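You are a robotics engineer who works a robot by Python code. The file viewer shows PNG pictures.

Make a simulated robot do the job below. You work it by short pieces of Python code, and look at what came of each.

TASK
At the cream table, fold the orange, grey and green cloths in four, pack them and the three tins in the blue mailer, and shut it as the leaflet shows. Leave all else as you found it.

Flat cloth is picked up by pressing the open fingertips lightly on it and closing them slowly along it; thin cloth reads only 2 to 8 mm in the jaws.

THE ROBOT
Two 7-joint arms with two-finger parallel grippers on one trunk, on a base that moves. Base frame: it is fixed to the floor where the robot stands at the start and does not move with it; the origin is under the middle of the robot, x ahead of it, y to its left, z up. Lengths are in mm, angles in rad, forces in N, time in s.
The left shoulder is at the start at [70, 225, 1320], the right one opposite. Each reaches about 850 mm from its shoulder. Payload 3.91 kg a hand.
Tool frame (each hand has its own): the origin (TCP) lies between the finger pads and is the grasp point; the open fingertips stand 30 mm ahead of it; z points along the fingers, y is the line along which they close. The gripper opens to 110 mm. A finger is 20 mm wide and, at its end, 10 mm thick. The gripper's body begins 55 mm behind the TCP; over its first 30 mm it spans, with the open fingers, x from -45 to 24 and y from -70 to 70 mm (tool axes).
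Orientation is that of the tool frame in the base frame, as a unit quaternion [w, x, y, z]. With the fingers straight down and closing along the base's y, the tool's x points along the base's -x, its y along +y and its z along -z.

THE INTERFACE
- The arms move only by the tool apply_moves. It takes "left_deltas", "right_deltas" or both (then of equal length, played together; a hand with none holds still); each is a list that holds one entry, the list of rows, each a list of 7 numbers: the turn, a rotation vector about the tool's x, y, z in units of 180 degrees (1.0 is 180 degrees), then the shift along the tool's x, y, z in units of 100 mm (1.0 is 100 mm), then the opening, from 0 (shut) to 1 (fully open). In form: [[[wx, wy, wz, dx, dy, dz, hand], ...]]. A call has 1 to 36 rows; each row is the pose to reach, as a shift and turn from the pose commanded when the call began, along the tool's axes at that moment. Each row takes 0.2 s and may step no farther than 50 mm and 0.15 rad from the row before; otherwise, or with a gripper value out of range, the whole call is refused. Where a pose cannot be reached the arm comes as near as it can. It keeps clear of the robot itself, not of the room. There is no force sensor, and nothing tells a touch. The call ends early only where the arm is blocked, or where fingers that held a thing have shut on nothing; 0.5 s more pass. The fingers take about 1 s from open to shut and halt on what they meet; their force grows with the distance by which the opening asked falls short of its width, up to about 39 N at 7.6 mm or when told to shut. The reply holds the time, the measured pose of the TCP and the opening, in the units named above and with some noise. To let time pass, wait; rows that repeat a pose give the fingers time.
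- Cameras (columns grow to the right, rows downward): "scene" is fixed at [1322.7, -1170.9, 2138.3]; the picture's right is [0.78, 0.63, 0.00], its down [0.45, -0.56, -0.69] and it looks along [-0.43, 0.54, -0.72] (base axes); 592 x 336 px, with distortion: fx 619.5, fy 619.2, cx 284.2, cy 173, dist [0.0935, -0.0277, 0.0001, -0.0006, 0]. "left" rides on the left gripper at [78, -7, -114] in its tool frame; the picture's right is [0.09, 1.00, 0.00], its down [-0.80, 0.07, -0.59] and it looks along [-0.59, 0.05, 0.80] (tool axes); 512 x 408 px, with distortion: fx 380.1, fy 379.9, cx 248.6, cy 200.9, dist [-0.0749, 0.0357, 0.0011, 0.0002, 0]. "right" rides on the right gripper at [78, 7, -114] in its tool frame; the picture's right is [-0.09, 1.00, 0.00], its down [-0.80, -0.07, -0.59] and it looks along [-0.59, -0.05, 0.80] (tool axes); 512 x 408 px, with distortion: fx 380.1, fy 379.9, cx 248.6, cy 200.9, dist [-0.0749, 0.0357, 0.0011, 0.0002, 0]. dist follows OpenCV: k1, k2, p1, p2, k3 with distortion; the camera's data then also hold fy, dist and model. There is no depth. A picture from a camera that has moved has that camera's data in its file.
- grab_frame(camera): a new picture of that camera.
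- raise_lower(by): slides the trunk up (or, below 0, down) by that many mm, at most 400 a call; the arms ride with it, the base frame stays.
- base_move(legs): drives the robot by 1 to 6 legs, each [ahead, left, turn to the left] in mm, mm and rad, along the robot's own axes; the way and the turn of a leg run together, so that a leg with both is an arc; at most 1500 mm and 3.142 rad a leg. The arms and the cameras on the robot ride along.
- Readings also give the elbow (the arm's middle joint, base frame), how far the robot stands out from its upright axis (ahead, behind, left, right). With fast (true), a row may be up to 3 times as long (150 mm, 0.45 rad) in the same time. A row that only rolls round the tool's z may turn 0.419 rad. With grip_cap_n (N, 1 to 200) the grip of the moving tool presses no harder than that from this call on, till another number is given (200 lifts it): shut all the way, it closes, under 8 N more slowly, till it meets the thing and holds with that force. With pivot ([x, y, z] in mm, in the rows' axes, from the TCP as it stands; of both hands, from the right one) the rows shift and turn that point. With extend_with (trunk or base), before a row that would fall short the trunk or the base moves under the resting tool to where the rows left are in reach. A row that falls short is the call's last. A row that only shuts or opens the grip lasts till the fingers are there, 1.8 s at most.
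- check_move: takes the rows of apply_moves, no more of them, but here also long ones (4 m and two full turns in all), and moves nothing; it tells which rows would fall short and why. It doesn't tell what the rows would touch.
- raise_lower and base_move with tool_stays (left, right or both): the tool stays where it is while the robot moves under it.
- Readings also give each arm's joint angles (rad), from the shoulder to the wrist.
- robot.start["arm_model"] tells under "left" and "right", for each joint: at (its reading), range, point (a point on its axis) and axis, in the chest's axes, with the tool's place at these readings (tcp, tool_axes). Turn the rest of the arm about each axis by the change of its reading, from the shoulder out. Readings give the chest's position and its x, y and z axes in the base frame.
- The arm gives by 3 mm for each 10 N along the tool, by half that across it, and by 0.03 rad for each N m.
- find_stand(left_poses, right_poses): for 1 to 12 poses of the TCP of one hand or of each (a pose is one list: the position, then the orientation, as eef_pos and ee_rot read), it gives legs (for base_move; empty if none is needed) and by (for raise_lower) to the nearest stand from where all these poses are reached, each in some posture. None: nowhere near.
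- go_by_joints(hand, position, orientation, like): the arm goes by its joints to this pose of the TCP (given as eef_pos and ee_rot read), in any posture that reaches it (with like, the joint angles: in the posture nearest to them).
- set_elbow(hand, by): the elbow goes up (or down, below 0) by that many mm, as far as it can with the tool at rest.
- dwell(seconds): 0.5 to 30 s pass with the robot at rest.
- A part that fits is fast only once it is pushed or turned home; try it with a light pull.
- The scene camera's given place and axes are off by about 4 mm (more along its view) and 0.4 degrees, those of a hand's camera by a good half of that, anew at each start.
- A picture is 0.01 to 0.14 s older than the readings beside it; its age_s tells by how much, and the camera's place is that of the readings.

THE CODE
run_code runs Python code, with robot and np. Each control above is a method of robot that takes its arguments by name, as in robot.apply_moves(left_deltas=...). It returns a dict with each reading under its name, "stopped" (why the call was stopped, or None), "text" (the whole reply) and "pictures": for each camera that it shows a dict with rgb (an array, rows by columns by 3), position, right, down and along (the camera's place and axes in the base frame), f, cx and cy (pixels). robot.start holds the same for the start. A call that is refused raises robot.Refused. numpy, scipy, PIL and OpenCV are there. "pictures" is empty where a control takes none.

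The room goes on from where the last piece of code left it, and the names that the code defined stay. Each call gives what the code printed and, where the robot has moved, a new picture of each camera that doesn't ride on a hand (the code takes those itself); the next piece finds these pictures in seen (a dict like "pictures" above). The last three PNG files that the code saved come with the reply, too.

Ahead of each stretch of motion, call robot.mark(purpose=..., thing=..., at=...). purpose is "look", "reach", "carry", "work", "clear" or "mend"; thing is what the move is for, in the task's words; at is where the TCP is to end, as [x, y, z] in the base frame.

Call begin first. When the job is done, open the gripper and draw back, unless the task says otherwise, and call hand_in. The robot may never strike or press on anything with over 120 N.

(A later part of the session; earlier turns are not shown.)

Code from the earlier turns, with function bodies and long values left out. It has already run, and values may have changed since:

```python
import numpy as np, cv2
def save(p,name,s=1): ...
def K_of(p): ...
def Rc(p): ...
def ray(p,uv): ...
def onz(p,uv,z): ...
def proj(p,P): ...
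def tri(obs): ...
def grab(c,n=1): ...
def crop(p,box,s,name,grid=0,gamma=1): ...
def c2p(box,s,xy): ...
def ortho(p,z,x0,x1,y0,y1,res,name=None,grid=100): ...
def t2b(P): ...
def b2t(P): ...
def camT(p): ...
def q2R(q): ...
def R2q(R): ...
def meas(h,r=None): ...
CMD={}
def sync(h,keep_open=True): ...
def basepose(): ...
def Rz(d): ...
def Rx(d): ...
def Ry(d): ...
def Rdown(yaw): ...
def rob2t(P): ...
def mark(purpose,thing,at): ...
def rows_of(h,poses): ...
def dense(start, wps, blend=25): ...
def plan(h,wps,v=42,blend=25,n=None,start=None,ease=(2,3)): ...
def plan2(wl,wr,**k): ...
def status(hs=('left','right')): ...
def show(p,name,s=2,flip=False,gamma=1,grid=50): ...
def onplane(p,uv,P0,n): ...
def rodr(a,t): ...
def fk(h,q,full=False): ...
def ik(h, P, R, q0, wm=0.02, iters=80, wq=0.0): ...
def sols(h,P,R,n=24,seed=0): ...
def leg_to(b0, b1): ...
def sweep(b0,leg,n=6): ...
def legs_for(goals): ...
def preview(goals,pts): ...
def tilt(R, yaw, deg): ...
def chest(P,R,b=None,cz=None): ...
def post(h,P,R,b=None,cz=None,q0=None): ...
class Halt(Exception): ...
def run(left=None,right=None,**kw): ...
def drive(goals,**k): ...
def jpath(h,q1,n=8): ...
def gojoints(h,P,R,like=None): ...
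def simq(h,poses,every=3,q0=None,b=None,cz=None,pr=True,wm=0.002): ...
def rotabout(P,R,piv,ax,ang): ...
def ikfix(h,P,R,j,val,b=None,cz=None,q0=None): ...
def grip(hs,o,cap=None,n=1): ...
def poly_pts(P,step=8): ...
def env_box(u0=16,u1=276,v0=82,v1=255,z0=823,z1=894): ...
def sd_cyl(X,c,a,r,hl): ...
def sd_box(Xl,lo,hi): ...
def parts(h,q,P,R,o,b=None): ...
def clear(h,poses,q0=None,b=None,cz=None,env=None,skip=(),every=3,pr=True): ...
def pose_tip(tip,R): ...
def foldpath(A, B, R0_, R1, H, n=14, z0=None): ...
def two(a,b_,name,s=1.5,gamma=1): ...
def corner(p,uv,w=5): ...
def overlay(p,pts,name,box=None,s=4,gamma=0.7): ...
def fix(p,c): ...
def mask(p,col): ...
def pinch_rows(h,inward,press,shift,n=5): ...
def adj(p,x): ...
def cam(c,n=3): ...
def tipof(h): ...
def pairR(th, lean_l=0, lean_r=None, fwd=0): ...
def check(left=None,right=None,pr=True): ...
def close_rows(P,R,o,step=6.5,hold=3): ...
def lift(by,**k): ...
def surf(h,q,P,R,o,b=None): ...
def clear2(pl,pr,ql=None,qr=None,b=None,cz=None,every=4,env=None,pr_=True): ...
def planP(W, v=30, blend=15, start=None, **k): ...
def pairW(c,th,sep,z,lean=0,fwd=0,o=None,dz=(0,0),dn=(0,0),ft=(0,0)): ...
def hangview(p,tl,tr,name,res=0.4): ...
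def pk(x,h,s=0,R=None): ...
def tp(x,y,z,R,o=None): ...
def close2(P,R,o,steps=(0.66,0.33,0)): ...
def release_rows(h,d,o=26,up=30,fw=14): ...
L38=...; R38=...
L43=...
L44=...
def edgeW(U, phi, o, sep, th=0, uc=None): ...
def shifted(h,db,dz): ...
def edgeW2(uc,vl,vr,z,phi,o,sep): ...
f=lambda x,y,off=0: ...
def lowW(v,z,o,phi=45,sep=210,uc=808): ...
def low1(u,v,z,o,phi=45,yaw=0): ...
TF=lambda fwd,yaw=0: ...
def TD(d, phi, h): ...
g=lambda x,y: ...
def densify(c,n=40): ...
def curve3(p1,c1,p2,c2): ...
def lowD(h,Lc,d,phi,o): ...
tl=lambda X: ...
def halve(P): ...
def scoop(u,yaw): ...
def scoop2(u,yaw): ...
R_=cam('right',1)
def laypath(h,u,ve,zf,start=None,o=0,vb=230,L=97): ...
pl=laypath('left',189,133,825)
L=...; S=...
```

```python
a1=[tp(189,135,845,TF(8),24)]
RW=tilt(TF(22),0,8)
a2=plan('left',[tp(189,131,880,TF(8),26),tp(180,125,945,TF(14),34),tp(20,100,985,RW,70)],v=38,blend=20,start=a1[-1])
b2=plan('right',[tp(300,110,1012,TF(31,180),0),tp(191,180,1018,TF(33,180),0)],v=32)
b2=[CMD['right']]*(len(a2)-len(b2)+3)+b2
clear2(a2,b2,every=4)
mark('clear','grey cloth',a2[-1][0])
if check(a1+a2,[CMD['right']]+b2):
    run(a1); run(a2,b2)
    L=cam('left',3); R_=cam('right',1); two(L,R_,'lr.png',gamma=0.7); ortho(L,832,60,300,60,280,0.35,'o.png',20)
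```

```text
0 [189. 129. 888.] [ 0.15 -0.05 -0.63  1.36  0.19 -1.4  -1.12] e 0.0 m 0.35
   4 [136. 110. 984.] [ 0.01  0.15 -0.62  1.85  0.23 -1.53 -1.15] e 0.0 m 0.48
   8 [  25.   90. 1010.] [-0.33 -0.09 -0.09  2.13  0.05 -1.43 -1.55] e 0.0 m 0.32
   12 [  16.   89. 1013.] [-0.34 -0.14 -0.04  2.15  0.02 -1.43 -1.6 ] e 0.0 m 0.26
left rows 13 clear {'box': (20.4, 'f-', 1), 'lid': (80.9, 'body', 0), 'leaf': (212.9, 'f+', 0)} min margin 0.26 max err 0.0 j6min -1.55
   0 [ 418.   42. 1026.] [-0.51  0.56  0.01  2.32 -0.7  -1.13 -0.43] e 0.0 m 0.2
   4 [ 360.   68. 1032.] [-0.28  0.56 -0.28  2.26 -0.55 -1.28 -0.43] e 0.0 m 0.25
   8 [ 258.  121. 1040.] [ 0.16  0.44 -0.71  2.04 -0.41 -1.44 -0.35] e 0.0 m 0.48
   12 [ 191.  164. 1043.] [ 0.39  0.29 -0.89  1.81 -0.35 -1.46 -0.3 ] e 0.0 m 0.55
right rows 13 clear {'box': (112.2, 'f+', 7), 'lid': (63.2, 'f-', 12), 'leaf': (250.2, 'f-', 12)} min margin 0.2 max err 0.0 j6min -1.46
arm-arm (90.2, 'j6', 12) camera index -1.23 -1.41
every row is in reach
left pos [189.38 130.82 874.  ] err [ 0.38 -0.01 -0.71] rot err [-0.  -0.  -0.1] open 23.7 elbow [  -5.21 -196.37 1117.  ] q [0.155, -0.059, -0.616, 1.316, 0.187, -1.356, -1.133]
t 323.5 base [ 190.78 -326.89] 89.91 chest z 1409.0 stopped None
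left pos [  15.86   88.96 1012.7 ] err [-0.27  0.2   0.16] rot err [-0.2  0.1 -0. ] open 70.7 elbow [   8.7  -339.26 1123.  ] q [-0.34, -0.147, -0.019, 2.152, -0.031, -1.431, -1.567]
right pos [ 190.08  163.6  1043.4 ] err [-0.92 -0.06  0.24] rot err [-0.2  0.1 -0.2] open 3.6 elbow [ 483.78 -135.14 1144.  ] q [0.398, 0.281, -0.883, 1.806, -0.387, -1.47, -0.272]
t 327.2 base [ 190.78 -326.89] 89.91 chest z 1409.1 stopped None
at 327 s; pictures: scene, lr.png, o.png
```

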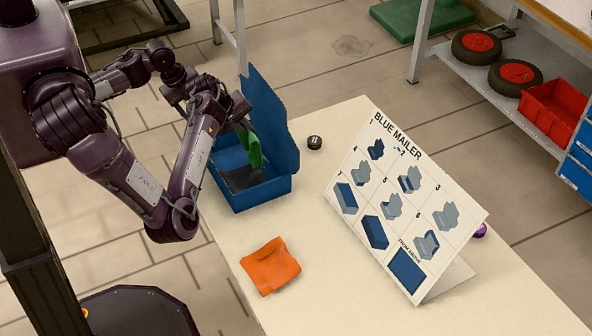

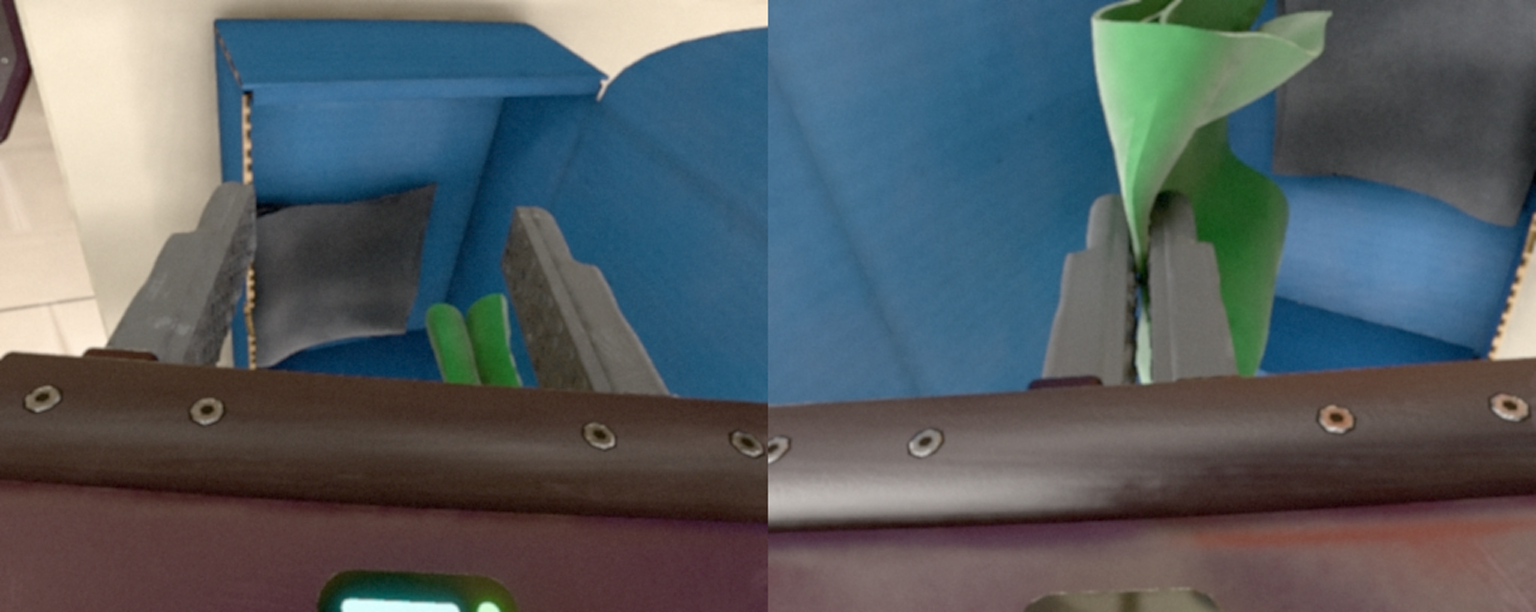

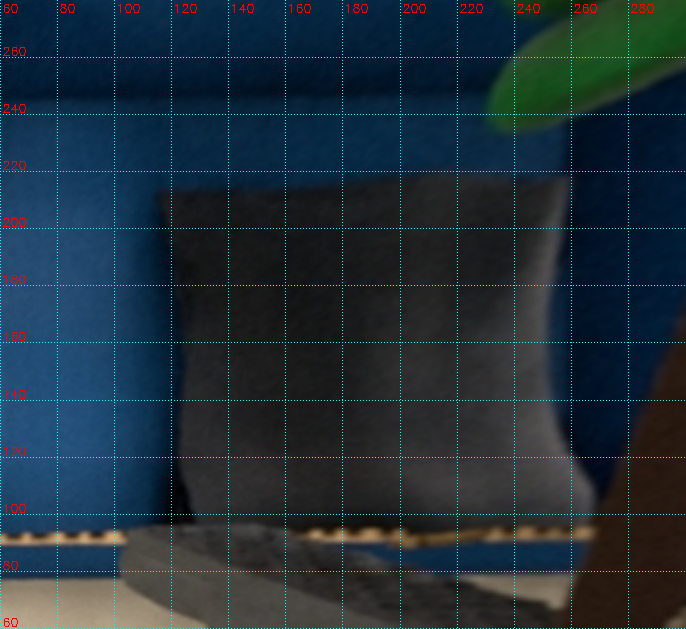

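```python
print('grey fold edge',onz(R_,g(1515,226),842),onz(R_,g(1530,170),838))
def laypath2(h,u,ve,z0,z1,start=None,o=0,vb=231,L=97,pre=()):
    y=0 if h=='left' else 180; D=vb-ve; H=z0+L-2-z1
    return plan(h,list(pre)+[tp(u,vb,985,TF(35,y),o),tp(u,vb,z0+L-2,TF(34,y),o),tp(u,vb-0.23*D,z1+0.87*H,TF(28,y),o),tp(u,vb-0.53*D,z1+0.65*H,TF(22,y),o),tp(u,vb-0.81*D,z1+0.33*H,TF(17,y),o),tp(u,ve,z1,TF(14,y),o)],v=28,blend=12,start=start)
pr=laypath2('right',190,148,827,855)
clear2([CMD['left']],pr,every=4)
mark('carry','green cloth',pr[-1][0])
if check(None,pr):
    run(None,pr)
    L=cam('left',3); R_=cam('right',3); two(L,R_,'lr.png',gamma=0.7)
```

```text
grey fold edge [121.62  82.58 842.  ] [149.05  83.72 838.  ]
   0 [  16.   89. 1013.] [-0.34 -0.14 -0.03  2.15 -0.03 -1.43 -1.56] e 0.0 m 0.26
   4 [  16.   89. 1013.] [-0.34 -0.14 -0.03  2.15 -0.03 -1.43 -1.56] e 0.0 m 0.26
   8 [  16.   89. 1013.] [-0.34 -0.14 -0.03  2.15 -0.03 -1.43 -1.56] e 0.0 m 0.26
   10 [  16.   89. 1013.] [-0.34 -0.14 -0.03  2.15 -0.03 -1.43 -1.56] e 0.0 m 0.26
left rows 11 clear {'box': (76.6, 'f-', 0), 'lid': (109.5, 'f+', 0), 'leaf': (385.1, 'f+', 10)} min margin 0.26 max err 0.0 j6min -1.43
   0 [ 191.  172. 1037.] [ 0.41  0.29 -0.9   1.77 -0.38 -1.43 -0.27] e 0.0 m 0.58
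   4 [190. 214. 960.] [ 0.55  0.29 -1.09  1.46 -0.25 -1.17 -0.23] e 0.0 m 0.69
   8 [190. 153. 902.] [ 0.35  0.15 -0.81  1.37 -0.52 -1.26 -0.26] e 0.0 m 0.55
   10 [190. 141. 884.] [ 0.33  0.13 -0.8   1.33 -0.53 -1.25 -0.27] e 0.0 m 0.54
right rows 11 clear {'box': (31.3, 'body', 10), 'lid': (12.3, 'f-', 4), 'leaf': (180.7, 'f-', 4)} min margin 0.54 max err 0.0 j6min -1.43
arm-arm (81.4, 'j6', 10) camera index -1.11 -1.39
every row is in reach
right pos [188.77 139.97 883.7 ] err [-1.23 -0.77 -0.41] rot err [-0.1  0.   0.2] open 3.6 elbow [ 439.38 -148.56 1131.  ] q [0.333, 0.129, -0.801, 1.328, -0.525, -1.258, -0.276]
t 330.0 base [ 190.78 -326.89] 89.91 chest z 1409.1 stopped None
at 330 s; pictures: scene, lr.png
```

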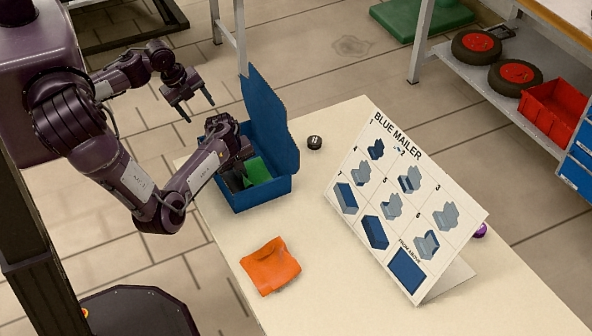

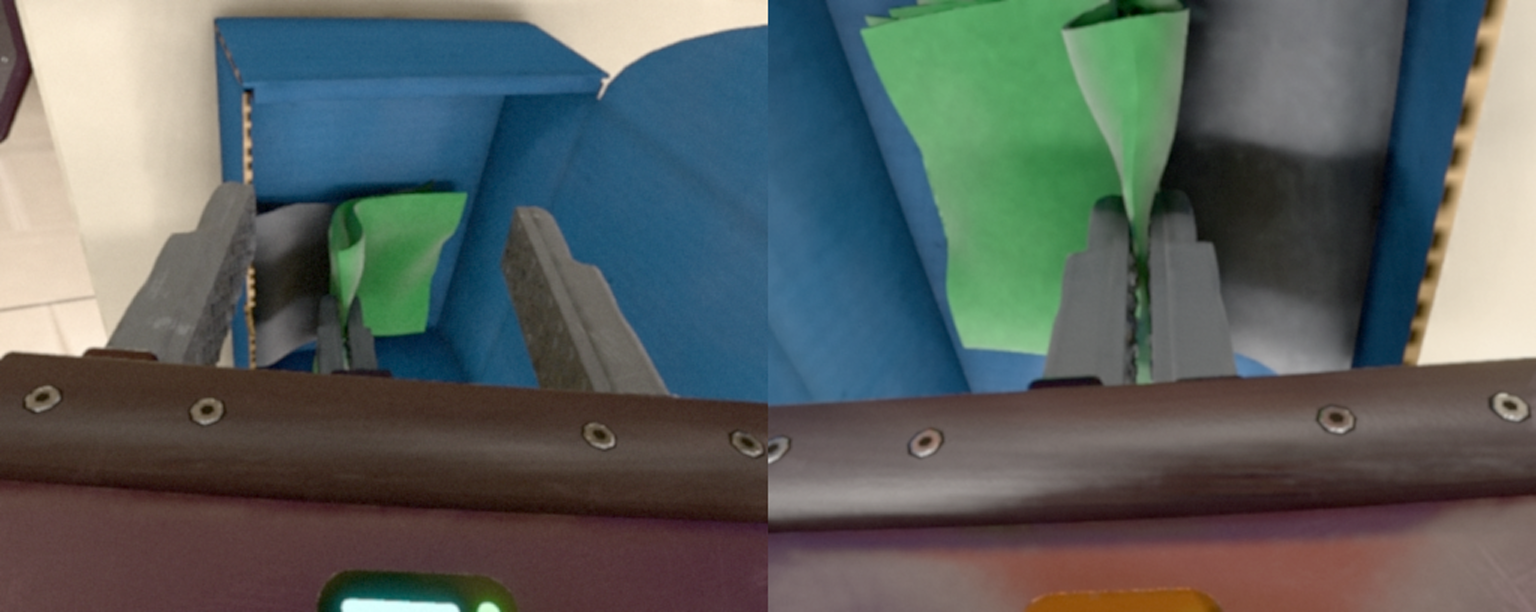

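```python
b1=[tp(190,148,853,TF(14,180),24)]
b2=plan('right',[tp(190,136,885,TF(12,180),26),tp(205,128,950,TF(14,180),34),tp(380,95,950,TF(14,180),70),tp(490,85,925,TF(12,180),90)],v=38,blend=20,start=b1[-1])
clear2([CMD['left']],b1+b2,every=4)
mark('clear','green cloth',b2[-1][0])
if check(None,b1+b2):
    run(None,b1); run(None,b2)
    L=cam('left',3); R_=cam('right',3); two(L,R_,'lr.png',gamma=0.7); ortho(R_,828,380,600,-10,190,0.3,'o.png',20); S=cam('scene',5); crop(S,(190,120,330,310),5,'a.png',grid=20,gamma=0.8)
```

```text
0 [  16.   89. 1013.] [-0.34 -0.14 -0.03  2.15 -0.03 -1.43 -1.56] e 0.0 m 0.26
   4 [  16.   89. 1013.] [-0.34 -0.14 -0.03  2.15 -0.03 -1.43 -1.56] e 0.0 m 0.26
   8 [  16.   89. 1013.] [-0.34 -0.14 -0.03  2.15 -0.03 -1.43 -1.56] e 0.0 m 0.26
   12 [  16.   89. 1013.] [-0.34 -0.14 -0.03  2.15 -0.03 -1.43 -1.56] e 0.0 m 0.26
   13 [  16.   89. 1013.] [-0.34 -0.14 -0.03  2.15 -0.03 -1.43 -1.56] e 0.0 m 0.26
left rows 14 clear {'box': (76.6, 'f-', 0), 'lid': (109.5, 'f+', 0), 'leaf': (385.1, 'f+', 13)} min margin 0.26 max err 0.0 j6min -1.43
   0 [190. 141. 882.] [ 0.33  0.13 -0.8   1.32 -0.52 -1.25 -0.28] e 0.0 m 0.53
   4 [223. 117. 979.] [ 0.11  0.06 -0.47  1.71 -0.76 -1.57 -0.34] e 0.0 m 0.43
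   8 [362.  91. 979.] [-0.15  0.02  0.01  1.95 -0.91 -1.54 -0.67] e 0.0 m 0.42
   12 [480.  80. 957.] [-0.13 -0.1   0.45  1.88 -1.01 -1.5  -1.02] e 0.0 m 0.3
   13 [490.  79. 954.] [-0.12 -0.11  0.49  1.87 -1.01 -1.5  -1.06] e 0.0 m 0.29
right rows 14 clear {'box': (25.5, 'f+', 2), 'lid': (76.1, 'body', 0), 'leaf': (201.1, 'f-', 0)} min margin 0.29 max err 0.0 j6min -1.57
arm-arm (81.2, 'j6', 0) camera index -1.11 -1.51
every row is in reach
right pos [188.7 140.6 881.5] err [-1.3  -0.14 -0.61] rot err [-0.2  0.1  0.2] open 23.7 elbow [ 438.97 -147.65 1131.  ] q [0.337, 0.127, -0.803, 1.319, -0.522, -1.25, -0.278]
t 331.1 base [ 190.78 -326.89] 89.91 chest z 1409.1 stopped None
right pos [489.01  78.23 953.8 ] err [-0.99 -0.53 -0.54] rot err [-0.   0.1 -0. ] open 88.7 elbow [ 394.92 -273.87 1110.  ] q [-0.105, -0.099, 0.49, 1.862, -1.115, -1.501, -0.956]
t 334.5 base [ 190.78 -326.89] 89.91 chest z 1409.1 stopped None
at 335 s; pictures: scene, lr.png, o.png, a.png
```

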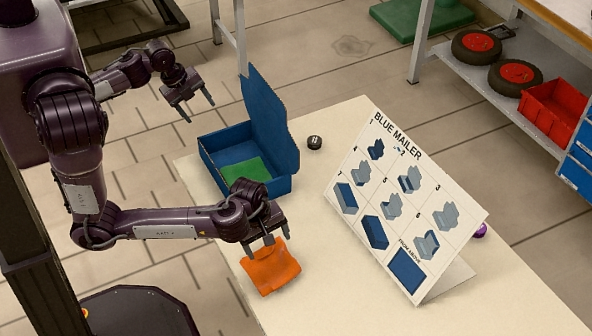

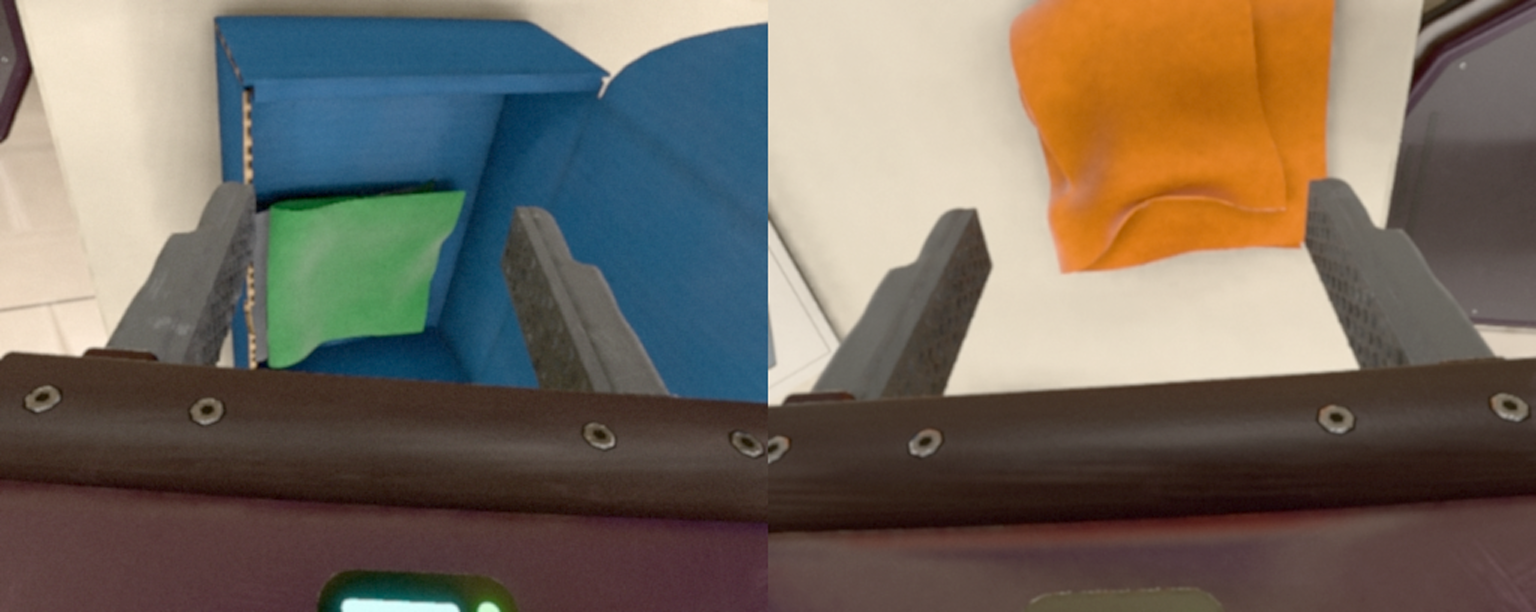

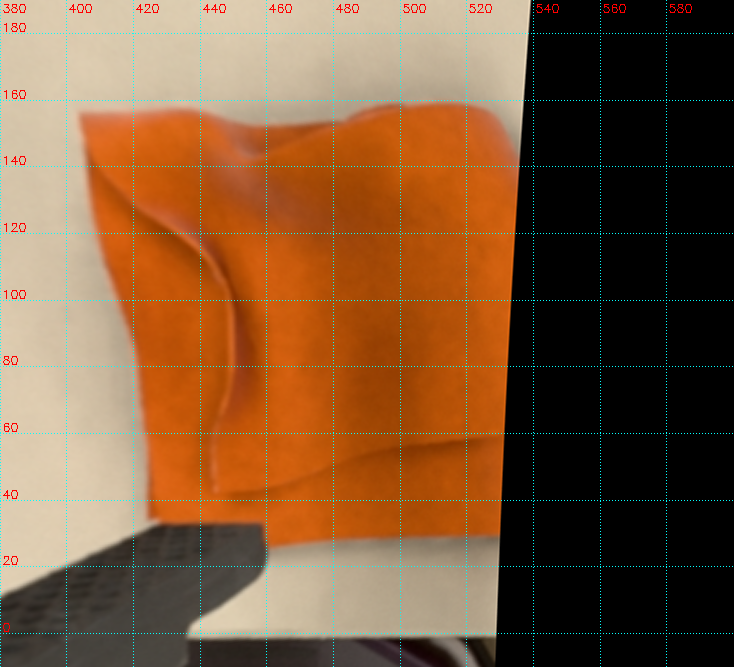

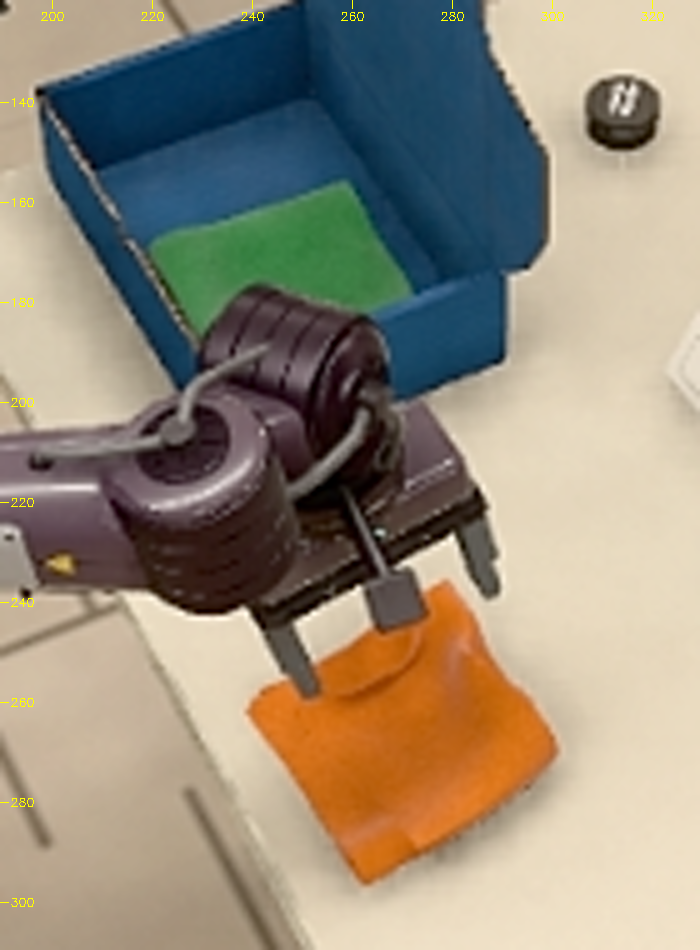

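```python
OR1=R_
crop(OR1,(140,0,400,200),4,'a.png',grid=20,gamma=1.2)
two(L38,R38,'b.png',gamma=1.1); two(L43,L44,'c.png',gamma=1.1)
```

```text
at 335 s; pictures: a.png, b.png, c.png
```

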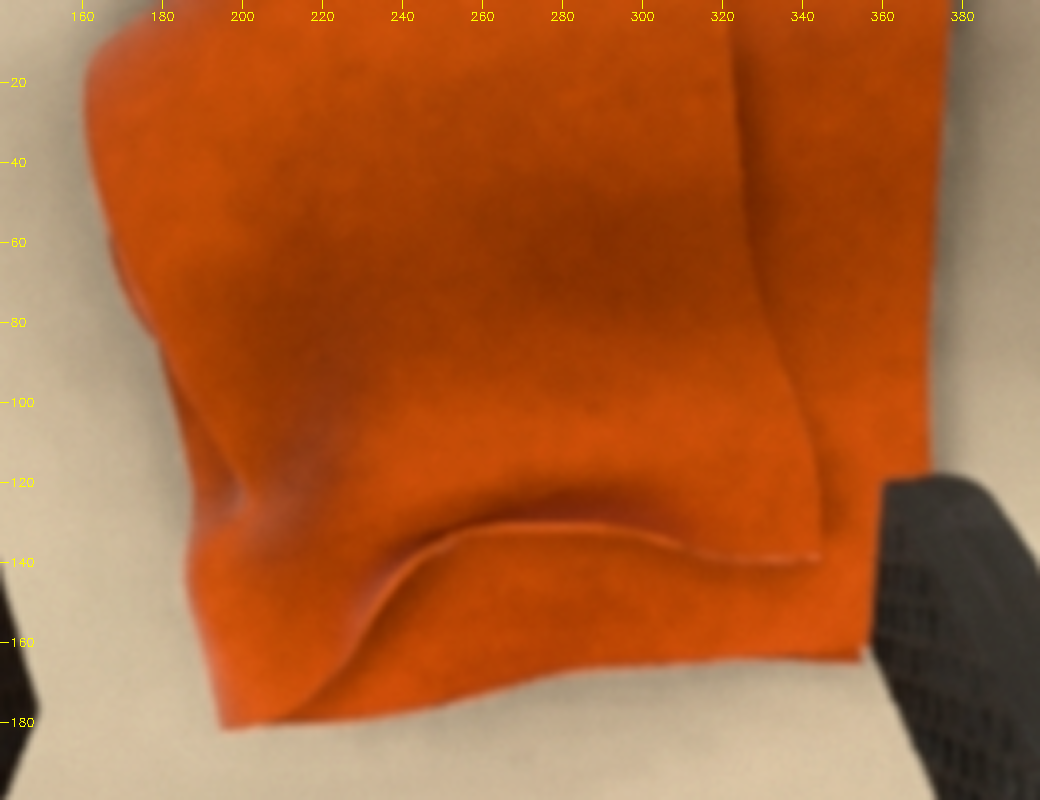

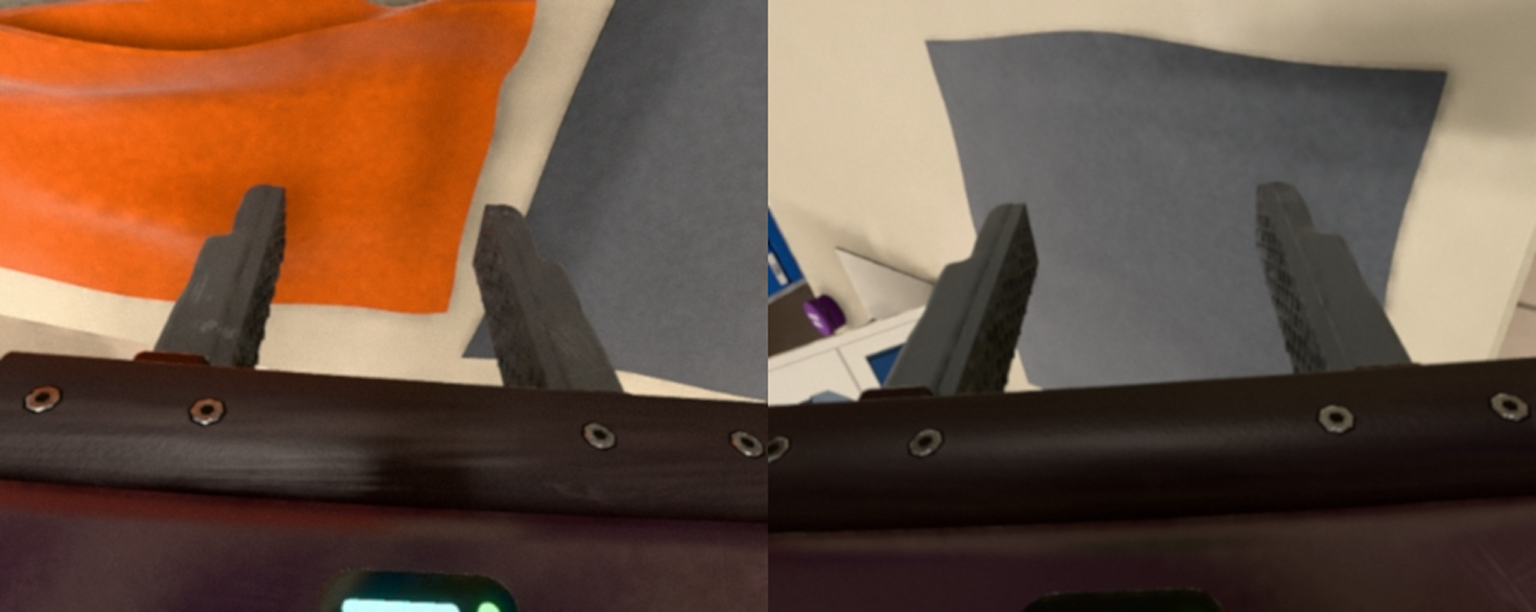

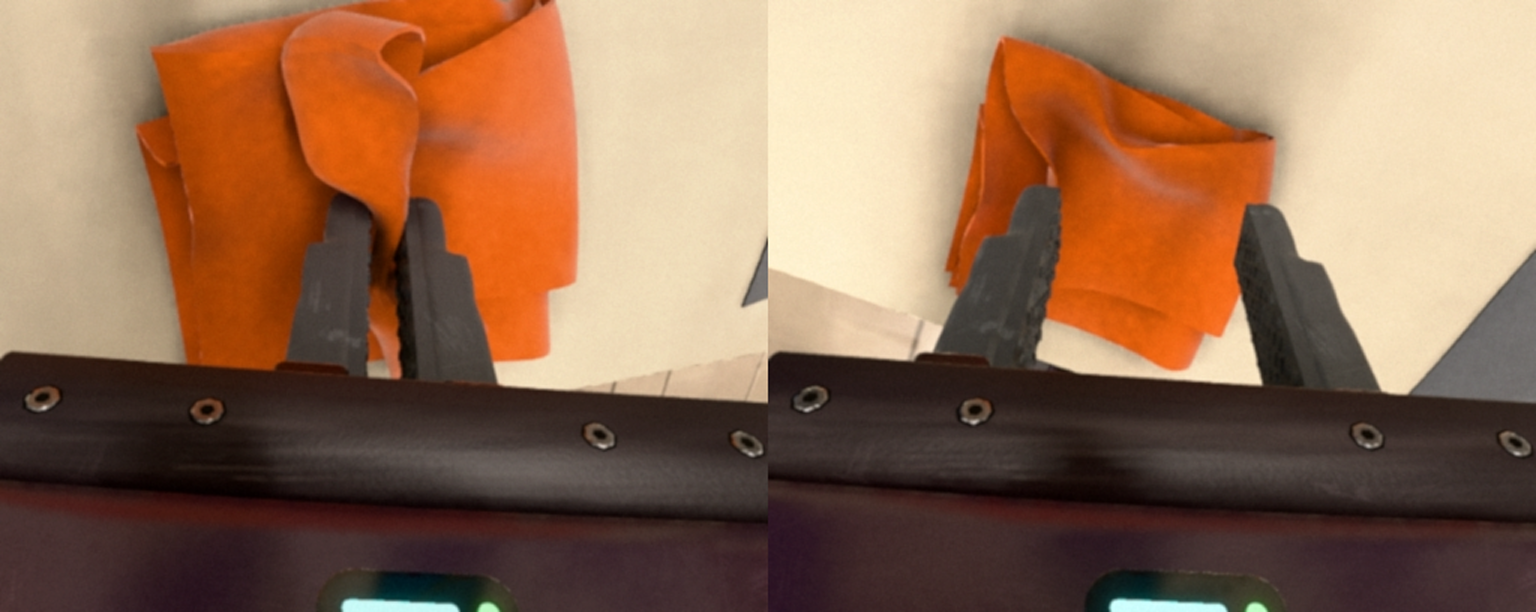

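```python
b1=plan('right',[tp(477.5,89,858,Rdown(191),50),tp(477.5,89,823,Rdown(191),50)],v=26,blend=3)
b2=plan('right',[tp(468,92,823,Rdown(140),50),tp(456,78,823,Rdown(98),50),tp(452,36,823,Rdown(90),50)],v=38,blend=12,start=b1[-1])
b3=plan('right',[tp(452,36,862,Rdown(92),56),tp(448,10,885,TF(18,135),80),tp(444,-2,880,TF(34,172),92),low1(444,-44,812,96,45,180)],v=40,blend=14,start=b2[-1])
b3=halve(b3)
clear2([CMD['left']],b1+b2+b3,every=3)
print(check(None,b1+b2+b3))
```

```text
0 [  16.   89. 1013.] [-0.34 -0.14 -0.03  2.15 -0.03 -1.43 -1.56] e 0.0 m 0.26
   3 [  16.   89. 1013.] [-0.34 -0.14 -0.03  2.15 -0.03 -1.43 -1.56] e 0.0 m 0.26
   6 [  16.   89. 1013.] [-0.34 -0.14 -0.03  2.15 -0.03 -1.43 -1.56] e 0.0 m 0.26
   9 [  16.   89. 1013.] [-0.34 -0.14 -0.03  2.15 -0.03 -1.43 -1.56] e 0.0 m 0.26
   12 [  16.   89. 1013.] [-0.34 -0.14 -0.03  2.15 -0.03 -1.43 -1.56] e 0.0 m 0.26
   15 [  16.   89. 1013.] [-0.34 -0.14 -0.03  2.15 -0.03 -1.43 -1.56] e 0.0 m 0.26
   18 [  16.   89. 1013.] [-0.34 -0.14 -0.03  2.15 -0.03 -1.43 -1.56] e 0.0 m 0.26
   21 [  16.   89. 1013.] [-0.34 -0.14 -0.03  2.15 -0.03 -1.43 -1.56] e 0.0 m 0.26
   24 [  16.   89. 1013.] [-0.34 -0.14 -0.03  2.15 -0.03 -1.43 -1.56] e 0.0 m 0.26
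   27 [  16.   89. 1013.] [-0.34 -0.14 -0.03  2.15 -0.03 -1.43 -1.56] e 0.0 m 0.26
   30 [  16.   89. 1013.] [-0.34 -0.14 -0.03  2.15 -0.03 -1.43 -1.56] e 0.0 m 0.26
left rows 31 clear {'box': (76.6, 'f-', 0), 'lid': (109.5, 'f+', 0), 'leaf': (385.1, 'f+', 30)} min margin 0.26 max err 0.0 j6min -1.43
   0 [489.  80. 947.] [-0.1  -0.08  0.48  1.82 -1.09 -1.5  -0.98] e 0.0 m 0.32
   3 [478.  88. 892.] [-0.01  0.04  0.33  1.55 -1.02 -1.51 -1.07] e 0.0 m 0.44
   6 [478.  89. 853.] [-0.01  0.16  0.18  1.42 -0.9  -1.36 -1.06] e 0.0 m 0.56
   9 [475.  90. 853.] [-0.03  0.12  0.2   1.45 -0.76 -1.39 -0.93] e 0.0 m 0.52
   12 [470.  91. 853.] [-0.05  0.07  0.2   1.47 -0.58 -1.42 -0.72] e 0.0 m 0.47
   15 [465.  89. 853.] [-0.07  0.04  0.18  1.5  -0.39 -1.43 -0.51] e 0.0 m 0.44
   18 [459.  82. 853.] [-0.11  0.01  0.15  1.54 -0.21 -1.44 -0.29] e 0.0 m 0.41
   21 [453.  46. 853.] [-0.23 -0.02  0.13  1.65 -0.07 -1.43 -0.11] e 0.0 m 0.38
   24 [450.  22. 900.] [-0.41 -0.01  0.13  1.92 -0.2  -1.4  -0.25] e 0.0 m 0.4
   27 [446.  -8. 910.] [-0.71  0.38 -0.04  2.08 -0.17 -0.92 -0.57] e 0.0 m 0.43
   30 [444. -31. 867.] [-0.76  0.61 -0.38  1.89  0.38 -0.32 -1.08] e 0.0 m 0.39
right rows 31 clear {'box': (119.5, 'body', 17), 'lid': (154.6, 'body', 9), 'leaf': (195.0, 'body', 13)} min margin 0.32 max err 0.0 j6min -1.51
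arm-arm (271.8, 'elbow', 0) camera index -1.11 -1.51
every row is in reach
True
at 335 s; pictures: scene
```

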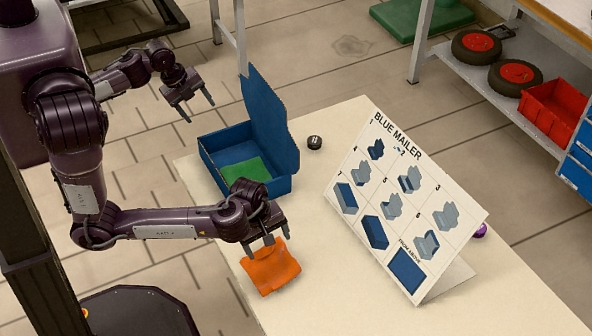

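```python
mark('reach','orange cloth',b3[-1][0])
run(None,b1+b2); run(None,b3,fast=True)
R_=cam('right',3); show(R_,'r.png',2,gamma=1); ortho(R_,830,340,560,-60,160,0.3,'o.png',20); S=cam('scene',5); crop(S,(190,200,330,320),6,'a.png',grid=20,gamma=0.8)
```

```text
right pos [450.41  37.81 854.9 ] err [-1.59  1.81  1.9 ] rot err [0.1 0.1 0.2] open 49.9 elbow [ 411.58 -315.72 1114.  ] q [-0.253, -0.017, 0.127, 1.689, -0.112, -1.433, -0.023]
t 339.6 base [ 190.78 -326.89] 89.91 chest z 1409.1 stopped None
right pos [442.81 -31.52 867.3 ] err [-1.19 -0.25  0.15] rot err [-0.1 -0.2 -0.2] open 97.0 elbow [ 569.61 -425.51 1211.  ] q [-0.771, 0.565, -0.349, 1.897, 0.363, -0.319, -1.124]
t 341.8 base [ 190.74 -326.8 ] 89.91 chest z 1408.5 stopped None
at 342 s; pictures: scene, r.png, o.png, a.png
```

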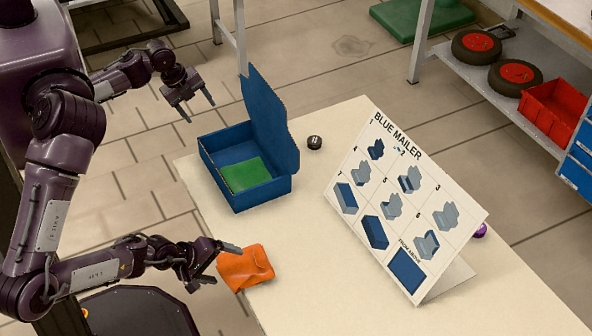

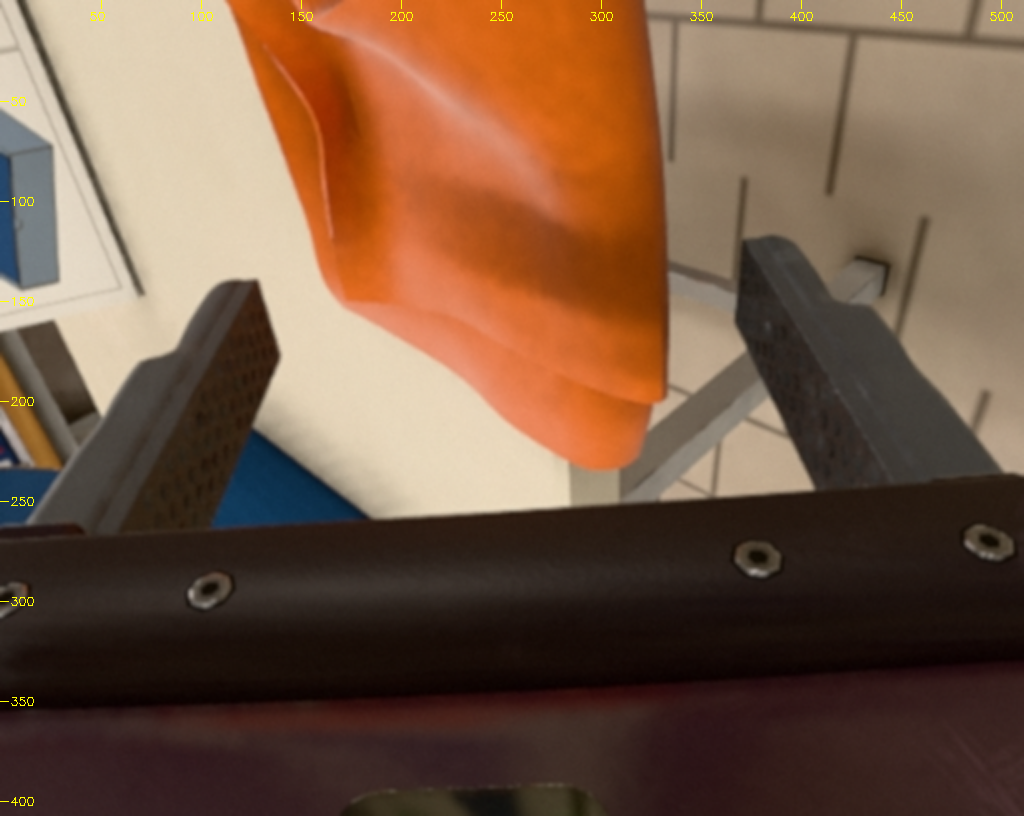

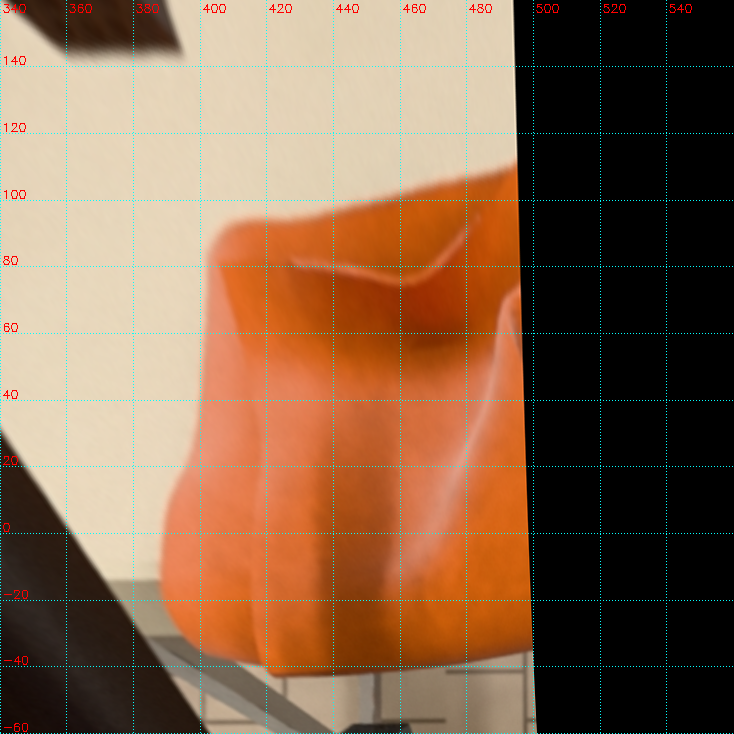

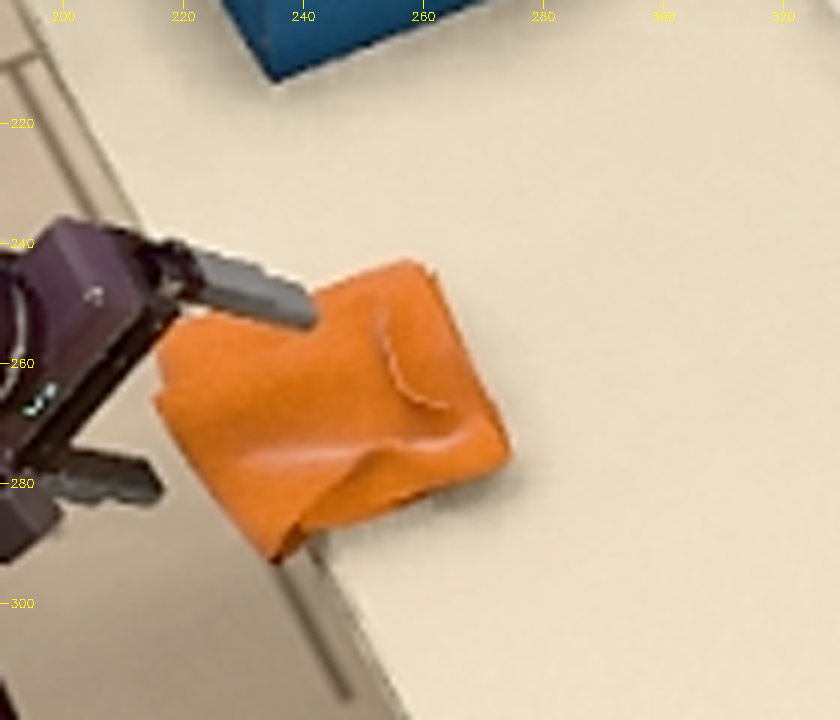

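```python
u=455
pr=[low1(u,-36,792,92,45,180),low1(u,-20,779,86,45,180),low1(u,-7,776,84,45,180),low1(u,-6,789,74,45,180),low1(u,-6,802,60,45,180),low1(u,-6,814,42,45,180),low1(u,-6,823,22,45,180),low1(u,-4,830,0,45,180)]
mark('reach','orange cloth',pr[-1][0])
if check(None,pr):
    run(None,pr); R0_=cam('right',2)
    if meas('right')[2]>3:
        pr=plan('right',[tp(455,20,890,TF(36,180),0),tp(430,50,985,TF(32,180),0),tp(300,115,1016,TF(32,180),0),tp(188,178,1018,TF(33,180),0)],v=34,blend=30)
        clear2([CMD['left']],pr,pr_=False); mark('carry','orange cloth',pr[-1][0])
        if check(None,pr):
            run(None,pr)
    L=cam('left',1); R_=cam('right',1); two(L,R_,'lr.png',gamma=0.8); show(R0_,'r.png',1.5); S=cam('scene',1); crop(S,(190,90,330,230),6,'a.png',grid=20,gamma=0.8)
```

```text
every row is in reach
right pos [453.6 -24.8 853.2] err [-1.4   0.42  1.99] rot err [ 0.1  0.2 -0.1] open 3.6 elbow [ 570.79 -418.4  1206.  ] q [-0.733, 0.571, -0.342, 1.833, 0.325, -0.288, -1.08]
t 343.8 base [ 190.74 -326.8 ] 89.91 chest z 1408.5 stopped None
left rows 16 clear {'box': (76.6, 'f-', 0), 'lid': (109.5, 'f+', 0), 'leaf': (385.1, 'f+', 15)} min margin 0.26 max err 0.0 j6min -1.43
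right rows 16 clear {'box': (114.7, 'f+', 10), 'lid': (65.3, 'f-', 15), 'leaf': (252.9, 'f-', 14)} min margin 0.21 max err 0.0 j6min -1.47
arm-arm (81.7, 'j6', 15) camera index -1.11 -1.34
every row is in reach
right pos [ 186.67  161.18 1043.6 ] err [-1.33 -0.48  0.44] rot err [-0.1  0.1 -0. ] open 3.6 elbow [ 484.01 -140.52 1142.  ] q [0.382, 0.284, -0.951, 1.819, -0.033, -1.475, -0.559]
t 348.1 base [ 190.78 -326.89] 89.91 chest z 1409.1 stopped None
at 349 s; pictures: scene, lr.png, r.png, a.png
```

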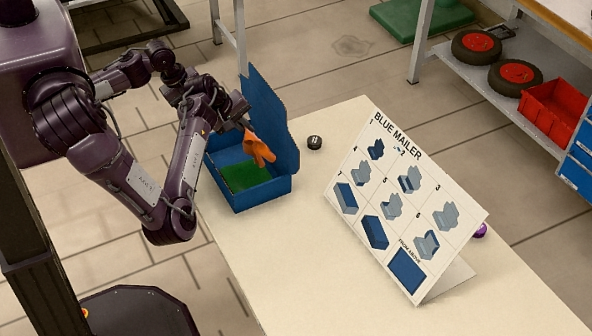

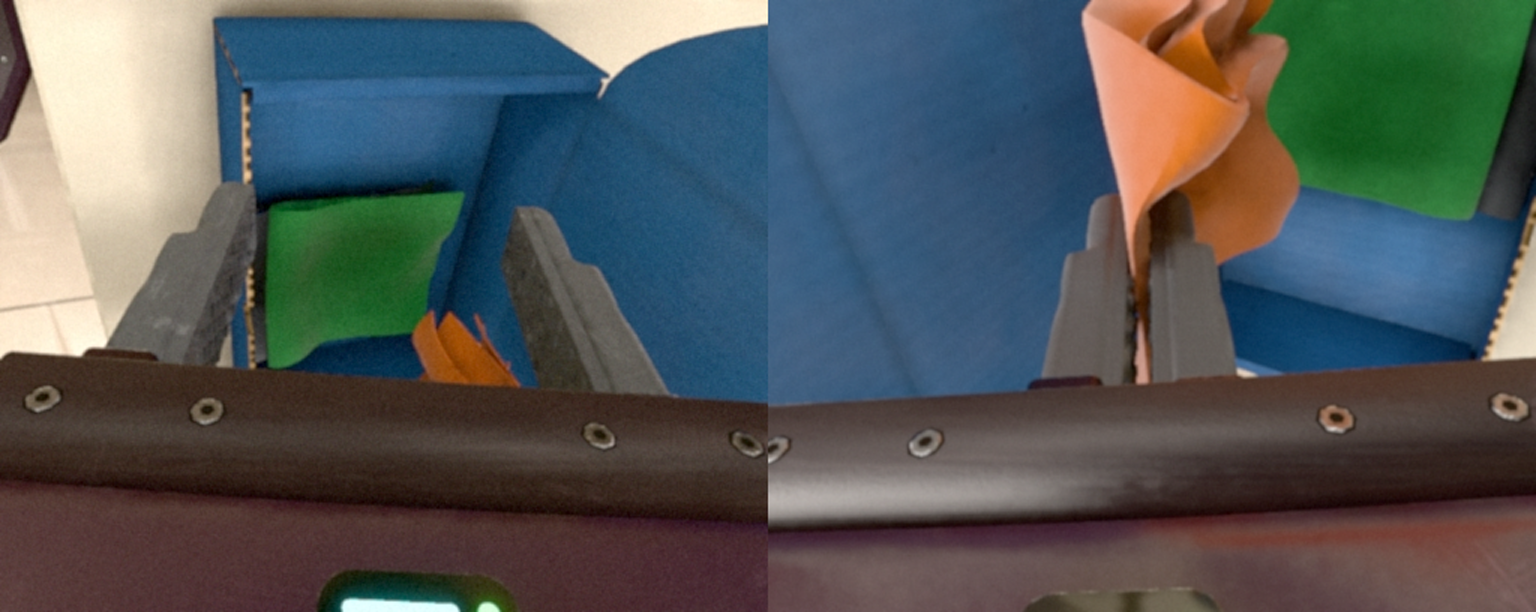

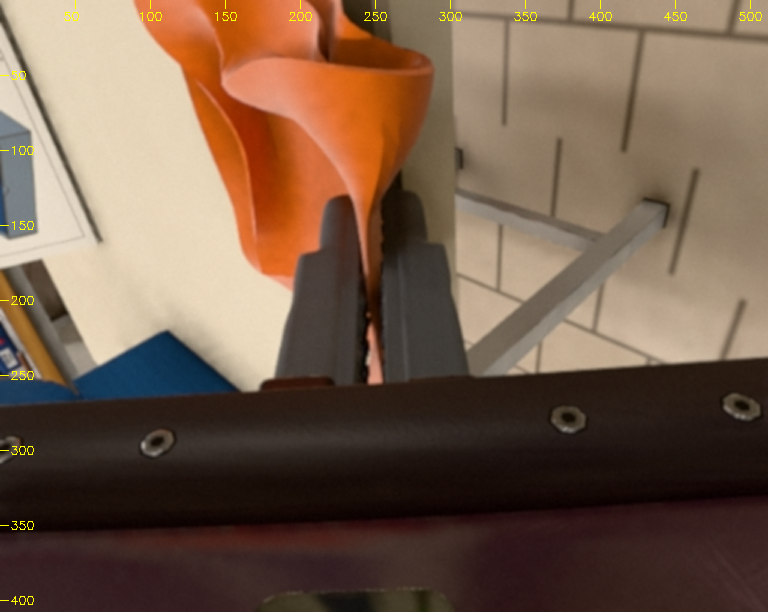

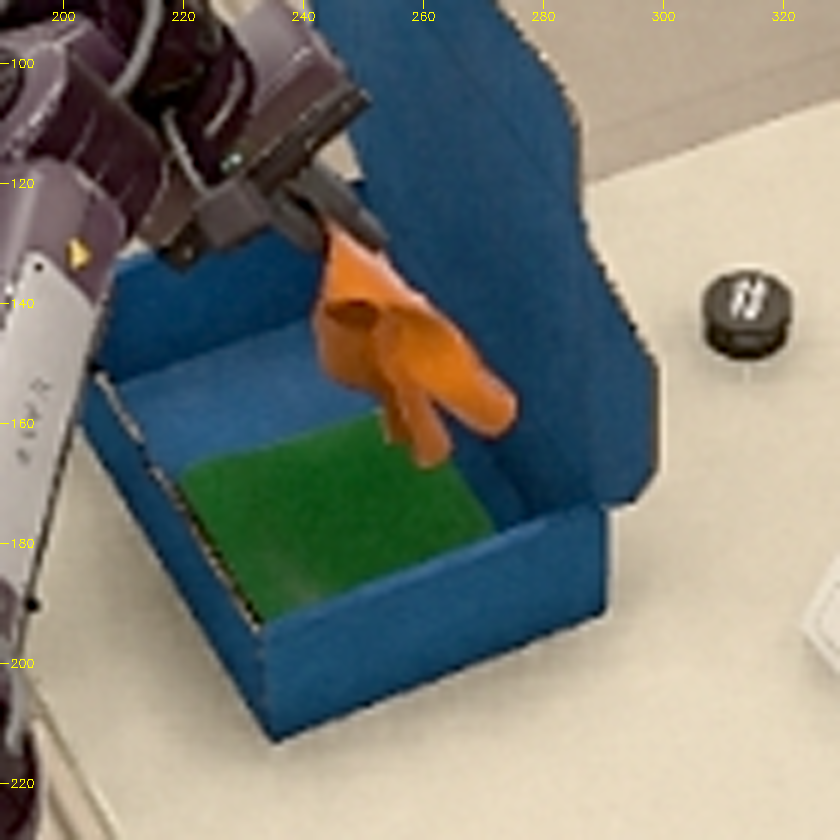

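```python
pr=laypath2('right',187,150,838,866,vb=224,L=90)
clear2([CMD['left']],pr,pr_=False)
mark('carry','orange cloth',pr[-1][0])
if check(None,pr):
    run(None,pr)
    L=cam('left',3); R_=cam('right',3); two(L,R_,'lr.png',gamma=0.8); crop(L,(150,100,350,260),5,'a.png',grid=20,gamma=0.8)
```

```text
left rows 10 clear {'box': (76.6, 'f-', 0), 'lid': (109.5, 'f+', 0), 'leaf': (385.1, 'f+', 9)} min margin 0.26 max err 0.0 j6min -1.43
right rows 10 clear {'box': (42.0, 'body', 9), 'lid': (20.2, 'f-', 2), 'leaf': (185.7, 'f-', 4)} min margin 0.48 max err 0.0 j6min -1.44
arm-arm (71.0, 'j6', 8) camera index -1.11 -1.28
every row is in reach
right pos [185.38 142.62 894.9 ] err [-1.62 -0.12 -0.21] rot err [-0.  -0.  -0.2] open 3.6 elbow [ 424.15 -170.77 1122.  ] q [0.25, 0.073, -0.737, 1.379, -0.237, -1.325, -0.604]
t 351.1 base [ 190.78 -326.89] 89.91 chest z 1409.1 stopped None
at 351 s; pictures: scene, lr.png, a.png
```

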